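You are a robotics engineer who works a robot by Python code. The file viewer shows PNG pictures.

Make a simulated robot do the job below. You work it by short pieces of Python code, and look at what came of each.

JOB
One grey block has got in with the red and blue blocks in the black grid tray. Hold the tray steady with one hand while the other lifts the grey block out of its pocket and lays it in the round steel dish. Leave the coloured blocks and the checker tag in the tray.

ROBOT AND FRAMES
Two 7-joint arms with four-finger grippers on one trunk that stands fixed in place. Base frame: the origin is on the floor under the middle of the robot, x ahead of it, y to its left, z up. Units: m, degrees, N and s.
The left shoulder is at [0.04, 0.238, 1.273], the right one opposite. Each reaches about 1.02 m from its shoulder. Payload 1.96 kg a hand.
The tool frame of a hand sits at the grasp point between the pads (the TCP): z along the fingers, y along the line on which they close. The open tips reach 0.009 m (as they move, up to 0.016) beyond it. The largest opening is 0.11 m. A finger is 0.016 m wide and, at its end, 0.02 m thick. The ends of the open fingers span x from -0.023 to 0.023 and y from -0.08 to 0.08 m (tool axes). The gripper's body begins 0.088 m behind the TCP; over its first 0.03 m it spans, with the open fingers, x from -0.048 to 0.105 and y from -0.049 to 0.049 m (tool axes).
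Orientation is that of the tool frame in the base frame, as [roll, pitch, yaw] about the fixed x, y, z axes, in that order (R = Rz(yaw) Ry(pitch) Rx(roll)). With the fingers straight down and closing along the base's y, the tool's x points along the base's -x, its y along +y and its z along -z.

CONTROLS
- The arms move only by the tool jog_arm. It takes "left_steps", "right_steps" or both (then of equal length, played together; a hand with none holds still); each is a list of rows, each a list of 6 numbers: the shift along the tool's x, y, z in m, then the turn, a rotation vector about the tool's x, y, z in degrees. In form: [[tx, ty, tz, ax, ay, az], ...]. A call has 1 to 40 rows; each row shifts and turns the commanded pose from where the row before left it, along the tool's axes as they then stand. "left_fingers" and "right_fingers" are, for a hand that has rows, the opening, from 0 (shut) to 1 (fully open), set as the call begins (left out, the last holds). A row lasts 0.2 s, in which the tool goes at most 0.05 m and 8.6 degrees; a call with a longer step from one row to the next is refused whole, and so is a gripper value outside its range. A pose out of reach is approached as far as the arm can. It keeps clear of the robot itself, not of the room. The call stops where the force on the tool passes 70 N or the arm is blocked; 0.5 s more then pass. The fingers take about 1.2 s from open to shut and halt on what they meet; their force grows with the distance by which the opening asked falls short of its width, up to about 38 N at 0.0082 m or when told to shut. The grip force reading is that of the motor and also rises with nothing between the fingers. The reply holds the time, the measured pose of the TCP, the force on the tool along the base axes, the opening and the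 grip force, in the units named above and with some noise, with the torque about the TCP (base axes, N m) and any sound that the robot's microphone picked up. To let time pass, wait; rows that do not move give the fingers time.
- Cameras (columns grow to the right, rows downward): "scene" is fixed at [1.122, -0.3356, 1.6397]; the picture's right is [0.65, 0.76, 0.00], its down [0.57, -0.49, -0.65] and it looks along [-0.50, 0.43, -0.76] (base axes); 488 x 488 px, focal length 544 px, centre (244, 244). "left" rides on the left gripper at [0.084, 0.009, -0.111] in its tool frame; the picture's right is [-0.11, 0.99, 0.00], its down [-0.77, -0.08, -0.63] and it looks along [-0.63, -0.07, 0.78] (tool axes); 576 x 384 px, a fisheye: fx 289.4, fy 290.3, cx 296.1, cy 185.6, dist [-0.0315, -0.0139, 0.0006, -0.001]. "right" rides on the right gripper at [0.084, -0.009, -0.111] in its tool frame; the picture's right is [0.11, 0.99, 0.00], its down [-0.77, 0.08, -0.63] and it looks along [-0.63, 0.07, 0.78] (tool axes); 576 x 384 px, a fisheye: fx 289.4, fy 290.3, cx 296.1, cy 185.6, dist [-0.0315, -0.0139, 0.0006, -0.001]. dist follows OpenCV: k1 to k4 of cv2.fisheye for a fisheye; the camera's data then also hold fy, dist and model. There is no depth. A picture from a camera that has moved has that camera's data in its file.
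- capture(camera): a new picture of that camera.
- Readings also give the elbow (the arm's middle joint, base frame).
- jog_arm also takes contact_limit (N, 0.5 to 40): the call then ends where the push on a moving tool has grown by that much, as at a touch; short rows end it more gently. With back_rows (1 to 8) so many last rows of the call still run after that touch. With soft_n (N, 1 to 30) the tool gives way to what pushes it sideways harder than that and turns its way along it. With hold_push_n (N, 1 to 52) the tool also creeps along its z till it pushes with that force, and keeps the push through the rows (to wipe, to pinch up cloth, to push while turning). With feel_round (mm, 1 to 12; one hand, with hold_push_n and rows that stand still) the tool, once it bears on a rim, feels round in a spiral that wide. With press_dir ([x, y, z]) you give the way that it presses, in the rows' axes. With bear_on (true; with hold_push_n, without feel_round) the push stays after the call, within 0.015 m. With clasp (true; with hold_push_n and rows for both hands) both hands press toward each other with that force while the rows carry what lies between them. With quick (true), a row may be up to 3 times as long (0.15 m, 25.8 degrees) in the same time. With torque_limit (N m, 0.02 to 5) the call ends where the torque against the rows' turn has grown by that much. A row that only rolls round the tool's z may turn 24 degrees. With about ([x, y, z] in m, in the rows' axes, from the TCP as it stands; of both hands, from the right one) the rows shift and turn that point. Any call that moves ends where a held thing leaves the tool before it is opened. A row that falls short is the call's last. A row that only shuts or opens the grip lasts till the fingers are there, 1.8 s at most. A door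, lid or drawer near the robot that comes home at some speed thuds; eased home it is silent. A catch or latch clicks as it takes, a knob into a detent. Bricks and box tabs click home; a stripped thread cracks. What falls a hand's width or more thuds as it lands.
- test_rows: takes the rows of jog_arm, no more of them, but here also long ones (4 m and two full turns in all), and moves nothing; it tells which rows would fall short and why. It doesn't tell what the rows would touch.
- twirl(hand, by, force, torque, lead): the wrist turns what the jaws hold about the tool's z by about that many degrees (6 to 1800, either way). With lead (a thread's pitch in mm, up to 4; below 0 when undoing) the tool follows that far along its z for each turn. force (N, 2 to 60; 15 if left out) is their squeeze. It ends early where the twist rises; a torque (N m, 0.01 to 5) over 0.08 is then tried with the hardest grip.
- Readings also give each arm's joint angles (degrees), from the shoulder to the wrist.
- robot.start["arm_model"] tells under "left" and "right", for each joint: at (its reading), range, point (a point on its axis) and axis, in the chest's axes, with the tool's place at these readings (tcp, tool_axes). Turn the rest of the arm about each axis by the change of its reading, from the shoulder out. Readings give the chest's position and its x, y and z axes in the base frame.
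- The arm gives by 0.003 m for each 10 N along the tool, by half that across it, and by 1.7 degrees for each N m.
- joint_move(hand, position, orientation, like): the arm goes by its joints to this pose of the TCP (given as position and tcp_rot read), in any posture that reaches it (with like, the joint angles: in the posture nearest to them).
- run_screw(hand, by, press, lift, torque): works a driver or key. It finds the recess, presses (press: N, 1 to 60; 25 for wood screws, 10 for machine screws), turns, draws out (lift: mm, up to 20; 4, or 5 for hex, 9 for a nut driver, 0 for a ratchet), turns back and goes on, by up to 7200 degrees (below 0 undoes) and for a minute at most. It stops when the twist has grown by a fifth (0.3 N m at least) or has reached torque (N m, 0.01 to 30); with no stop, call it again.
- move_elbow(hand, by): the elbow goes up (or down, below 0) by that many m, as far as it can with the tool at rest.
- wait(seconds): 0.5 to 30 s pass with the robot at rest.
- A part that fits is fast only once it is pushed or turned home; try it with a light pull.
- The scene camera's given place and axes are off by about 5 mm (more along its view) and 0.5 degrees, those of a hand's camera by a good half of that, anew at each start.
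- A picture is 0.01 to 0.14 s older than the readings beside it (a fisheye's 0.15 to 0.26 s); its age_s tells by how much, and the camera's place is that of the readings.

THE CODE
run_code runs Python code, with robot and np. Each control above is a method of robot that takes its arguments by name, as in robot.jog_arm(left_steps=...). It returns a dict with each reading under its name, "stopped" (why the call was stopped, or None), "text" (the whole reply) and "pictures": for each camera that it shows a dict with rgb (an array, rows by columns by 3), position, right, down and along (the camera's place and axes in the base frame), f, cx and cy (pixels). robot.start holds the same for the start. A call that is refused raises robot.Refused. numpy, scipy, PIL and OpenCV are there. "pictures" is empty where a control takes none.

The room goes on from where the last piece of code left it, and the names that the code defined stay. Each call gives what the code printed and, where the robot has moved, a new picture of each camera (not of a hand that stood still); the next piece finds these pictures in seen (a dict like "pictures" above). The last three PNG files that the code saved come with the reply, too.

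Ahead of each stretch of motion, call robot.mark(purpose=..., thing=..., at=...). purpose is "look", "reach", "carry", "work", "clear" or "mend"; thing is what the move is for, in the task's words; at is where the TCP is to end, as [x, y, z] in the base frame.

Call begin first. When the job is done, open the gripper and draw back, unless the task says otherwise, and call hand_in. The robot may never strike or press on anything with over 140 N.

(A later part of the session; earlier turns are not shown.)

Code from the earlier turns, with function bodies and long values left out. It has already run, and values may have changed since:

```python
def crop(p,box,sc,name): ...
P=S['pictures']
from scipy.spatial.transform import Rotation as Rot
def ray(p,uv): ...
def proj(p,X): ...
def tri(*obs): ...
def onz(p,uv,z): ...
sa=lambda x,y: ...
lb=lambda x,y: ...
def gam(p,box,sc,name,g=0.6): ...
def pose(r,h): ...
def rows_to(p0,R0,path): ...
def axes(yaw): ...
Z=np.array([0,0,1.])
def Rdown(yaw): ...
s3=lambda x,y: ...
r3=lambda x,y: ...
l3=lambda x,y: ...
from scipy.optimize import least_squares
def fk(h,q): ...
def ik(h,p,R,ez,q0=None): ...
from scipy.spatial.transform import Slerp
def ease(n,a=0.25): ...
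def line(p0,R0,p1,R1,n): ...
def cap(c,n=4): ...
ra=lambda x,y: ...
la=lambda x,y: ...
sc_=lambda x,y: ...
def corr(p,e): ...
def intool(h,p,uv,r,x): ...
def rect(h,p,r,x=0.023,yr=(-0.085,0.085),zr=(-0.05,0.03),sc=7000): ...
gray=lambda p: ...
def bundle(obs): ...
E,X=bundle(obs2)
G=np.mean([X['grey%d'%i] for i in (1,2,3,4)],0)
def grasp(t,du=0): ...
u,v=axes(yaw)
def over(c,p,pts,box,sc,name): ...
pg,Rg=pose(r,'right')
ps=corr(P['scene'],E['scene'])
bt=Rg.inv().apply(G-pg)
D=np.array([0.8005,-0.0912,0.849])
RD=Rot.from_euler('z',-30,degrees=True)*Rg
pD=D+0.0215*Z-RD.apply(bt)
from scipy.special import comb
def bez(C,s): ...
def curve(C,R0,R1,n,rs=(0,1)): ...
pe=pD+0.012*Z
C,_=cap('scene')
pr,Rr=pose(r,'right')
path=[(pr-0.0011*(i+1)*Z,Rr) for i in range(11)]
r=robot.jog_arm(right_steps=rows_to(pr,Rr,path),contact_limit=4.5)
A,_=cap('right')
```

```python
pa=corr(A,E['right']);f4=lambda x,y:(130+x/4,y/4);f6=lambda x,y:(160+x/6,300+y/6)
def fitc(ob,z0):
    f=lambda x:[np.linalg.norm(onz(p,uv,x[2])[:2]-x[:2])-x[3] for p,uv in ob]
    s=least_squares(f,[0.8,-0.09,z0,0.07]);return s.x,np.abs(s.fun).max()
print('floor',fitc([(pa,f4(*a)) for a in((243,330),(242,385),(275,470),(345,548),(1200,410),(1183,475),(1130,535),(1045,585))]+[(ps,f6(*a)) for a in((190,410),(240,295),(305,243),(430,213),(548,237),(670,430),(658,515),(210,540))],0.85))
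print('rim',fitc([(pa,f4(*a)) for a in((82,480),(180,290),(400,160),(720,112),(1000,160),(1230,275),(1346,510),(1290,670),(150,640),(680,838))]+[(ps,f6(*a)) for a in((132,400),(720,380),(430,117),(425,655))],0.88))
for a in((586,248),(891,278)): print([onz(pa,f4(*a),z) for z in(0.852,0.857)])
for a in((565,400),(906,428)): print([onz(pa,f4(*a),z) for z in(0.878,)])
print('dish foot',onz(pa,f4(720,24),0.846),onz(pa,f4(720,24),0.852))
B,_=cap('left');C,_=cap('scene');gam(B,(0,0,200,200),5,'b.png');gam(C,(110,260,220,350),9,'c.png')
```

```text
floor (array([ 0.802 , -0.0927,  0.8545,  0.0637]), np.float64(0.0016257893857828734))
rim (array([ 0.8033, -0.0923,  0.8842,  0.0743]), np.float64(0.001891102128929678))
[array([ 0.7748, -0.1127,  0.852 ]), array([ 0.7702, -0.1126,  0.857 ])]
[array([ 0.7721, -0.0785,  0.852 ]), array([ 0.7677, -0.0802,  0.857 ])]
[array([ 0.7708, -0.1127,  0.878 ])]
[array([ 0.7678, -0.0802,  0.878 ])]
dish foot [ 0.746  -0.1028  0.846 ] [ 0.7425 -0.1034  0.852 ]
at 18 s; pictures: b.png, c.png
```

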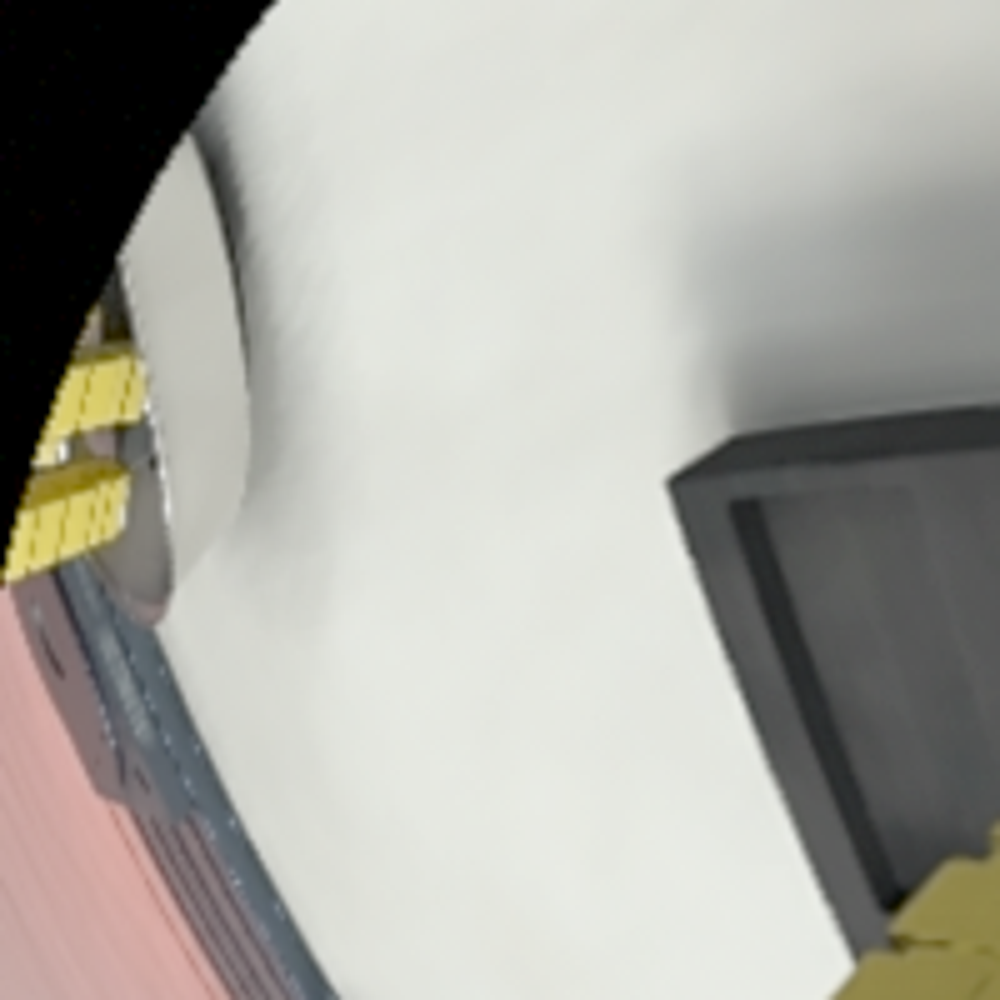

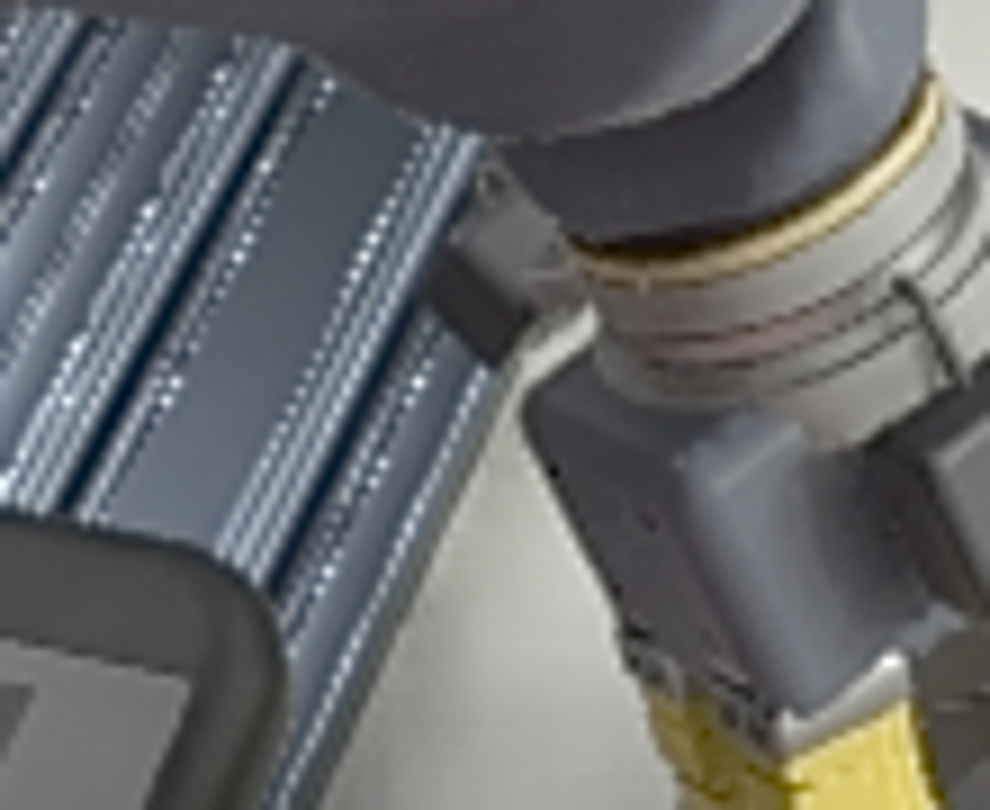

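```python
pr,Rr=pose(r,'right');pl,Rl=pose(r,'left')
eR=pr+np.array([-0.09,-0.01,0.16]);eL=pl+np.array([-0.08,0.03,0.16])
robot.mark(purpose='clear',thing='grey block',at=eR.tolist())
r=robot.jog_arm(right_steps=[[0]*6],right_fingers=0.48);print(r['right_grip_width'],r['right_contact_force'],r['stopped'],r['text'].splitlines()[-1])
if r['right_grip_width']>0.045:
    robot.mark(purpose='clear',thing='black grid tray (left hand) and grey block (right hand)',at=eR.tolist())
    mR=pr+np.array([-0.01,0,0.055]);mL=pl+np.array([-0.003,0.004,0.055])
    r=robot.jog_arm(right_steps=rows_to(pr,Rr,line(pr,Rr,mR,Rr,4)),left_steps=rows_to(pl,Rl,line(pl,Rl,mL,Rl,4)));print(r['stopped'],r['left_position'],r['text'].splitlines()[-1])
    if not r['stopped']:
        r=robot.jog_arm(right_steps=rows_to(mR,Rr,line(mR,Rr,eR,Rr,5)),left_steps=rows_to(mL,Rl,line(mL,Rl,eL,Rl,5)),left_fingers=1,right_fingers=1);print(r['text'])
C,_=cap('scene');gam(C,(160,180,460,430),4,'a.png');gam(P['scene'],(160,180,460,430),4,'b.png')
```

```text
0.0542 [-0.5, 0.0, -0.3] None chest axes: [[1.0, 0.0, 0.0005], [0.0, 1.0, 0.0002], [-0.0005, -0.0002, 1.0]]
None [0.7062, 0.2575, 0.9225] chest axes: [[1.0, 0.0, 0.0], [0.0, 1.0, 0.0], [0.0, 0.0, 1.0]]
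clock: 21.9
left_position: [0.6287, 0.2858, 1.0263]
left_tcp_rot: [-160.1, -0.1, -147.4]
left_contact_force: [0.4, 0.0, 0.5]
left_torque: [0.0, 0.0, 0.0]
left_grip_width: 0.1097
left_grip_force: 0.1
left_joint angles: [70.2, 51.9, -65.8, 100.3, -125.5, 96.8, -131.8]
left_elbow: [0.3255, 0.5716, 1.1843]
right_position: [0.7212, -0.1017, 1.048]
right_tcp_rot: [180.0, 28.3, -177.0]
right_contact_force: [0.9, -1.1, 1.2]
right_torque: [0.03, -0.01, 0.02]
right_grip_width: 0.1099
right_grip_force: 0.1
right_joint angles: [92.3, 26.8, -97.3, 94.0, -139.9, 85.9, -135.3]
right_elbow: [0.4495, -0.4091, 1.2845]
left joints allow a turn about the tool's z of: [40.0, -330.0]
right joints allow a turn about the tool's z of: [330.0, -60.0]
chest position: [0.0004, 0.0009, 1.2734]
chest axes: [[1.0, 0.0, 0.0], [0.0, 1.0, -0.0001], [0.0, 0.0001, 1.0]]
at 22 s; pictures: scene, right, left, a.png, b.png
```

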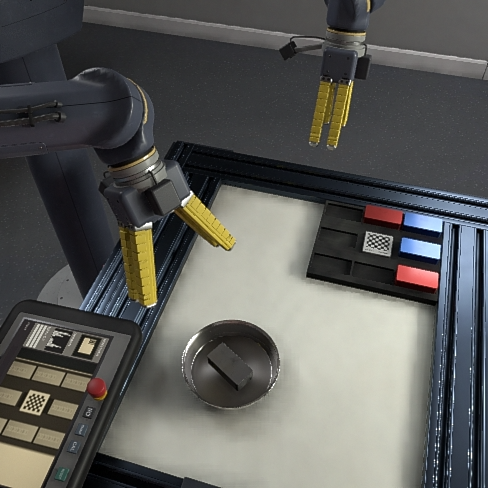

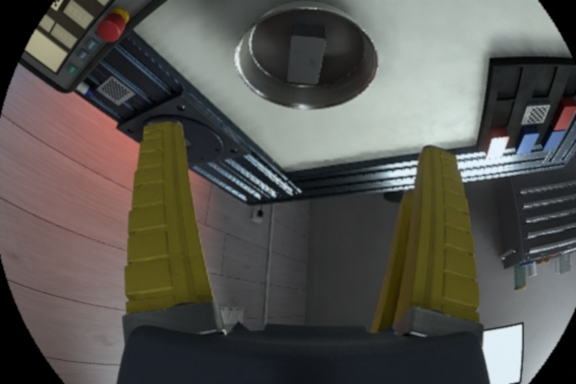

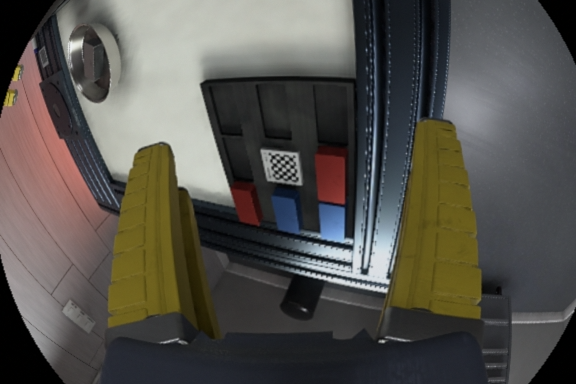

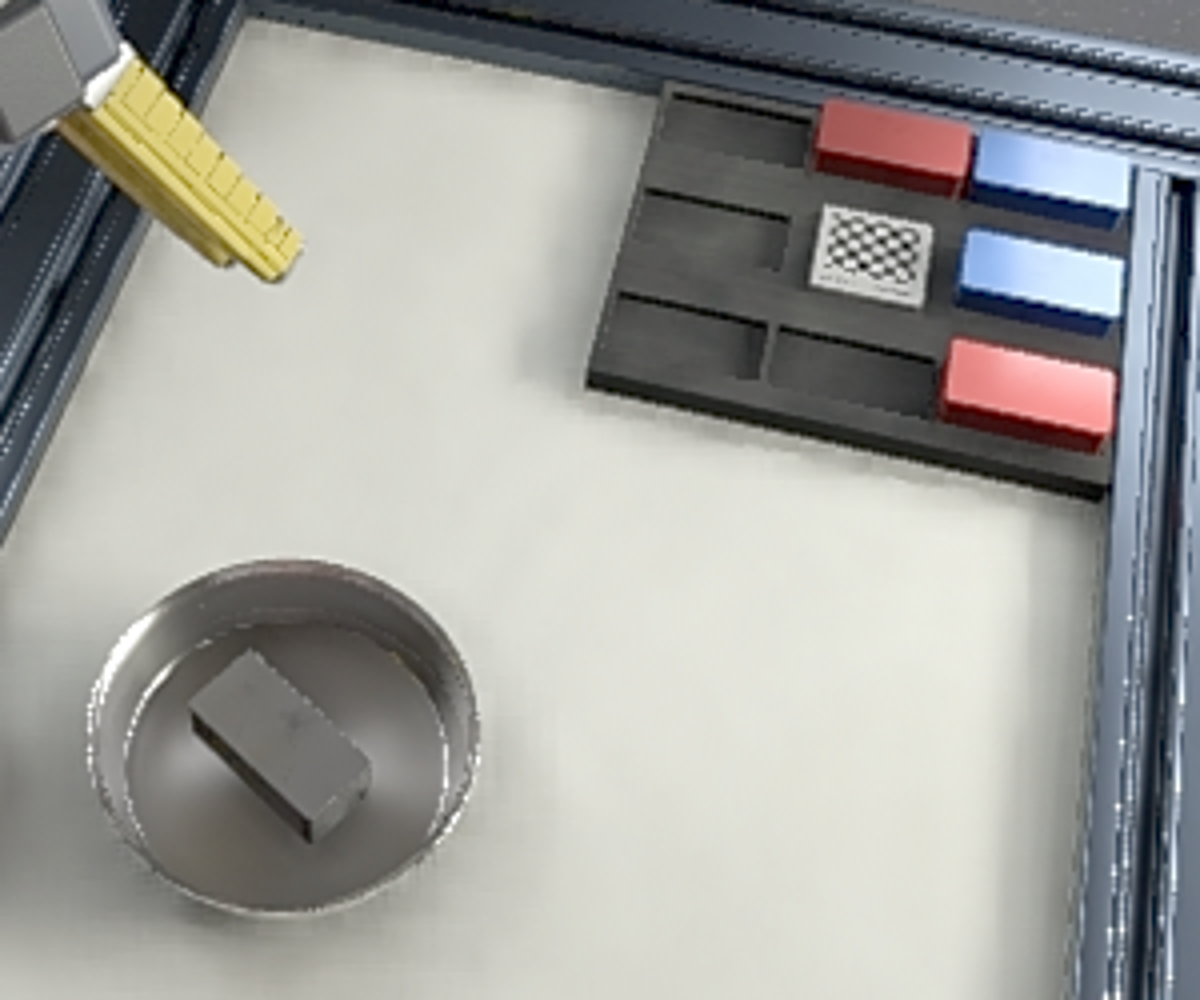

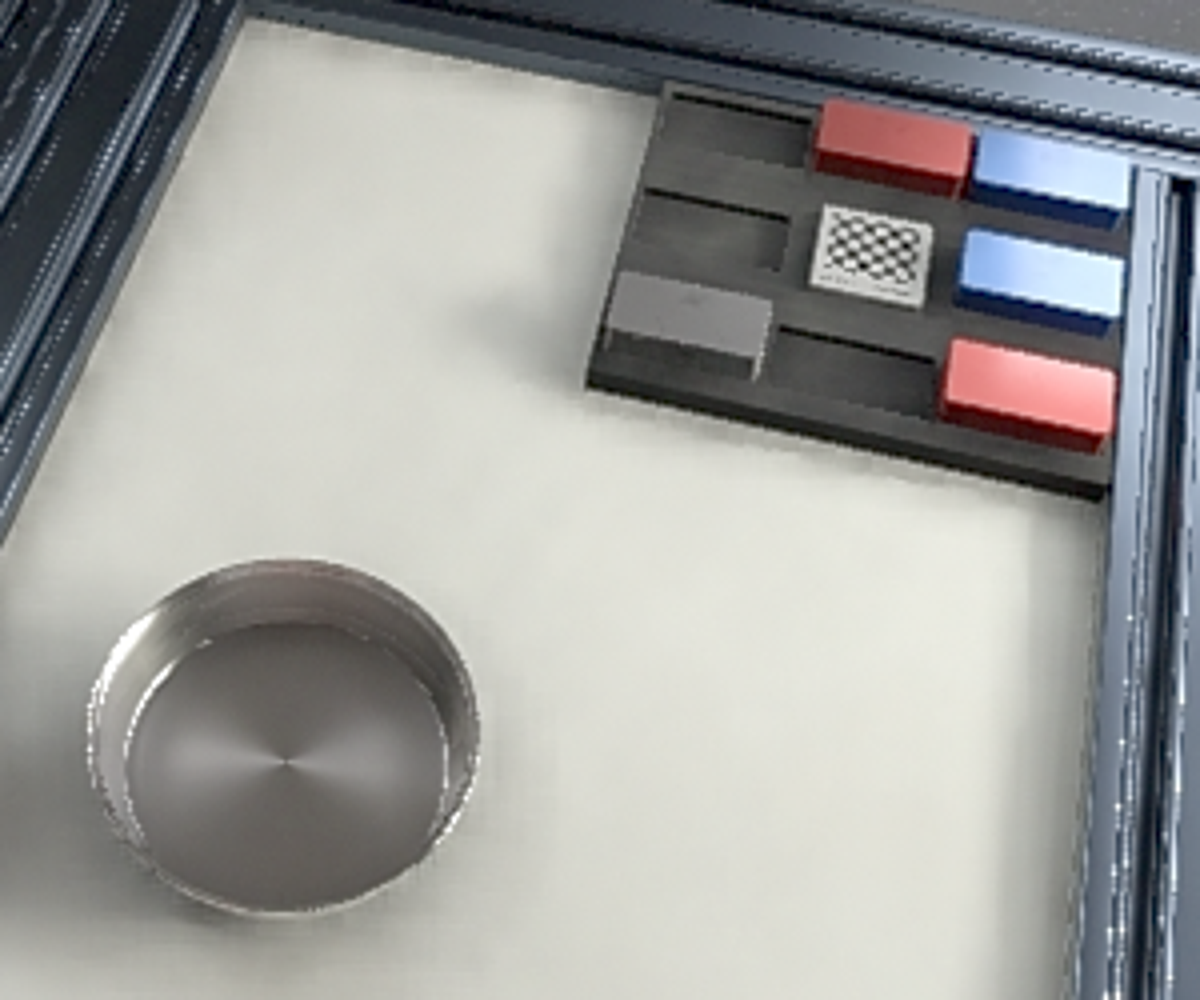

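Request:
hand_in()

```text
Handed in.
```

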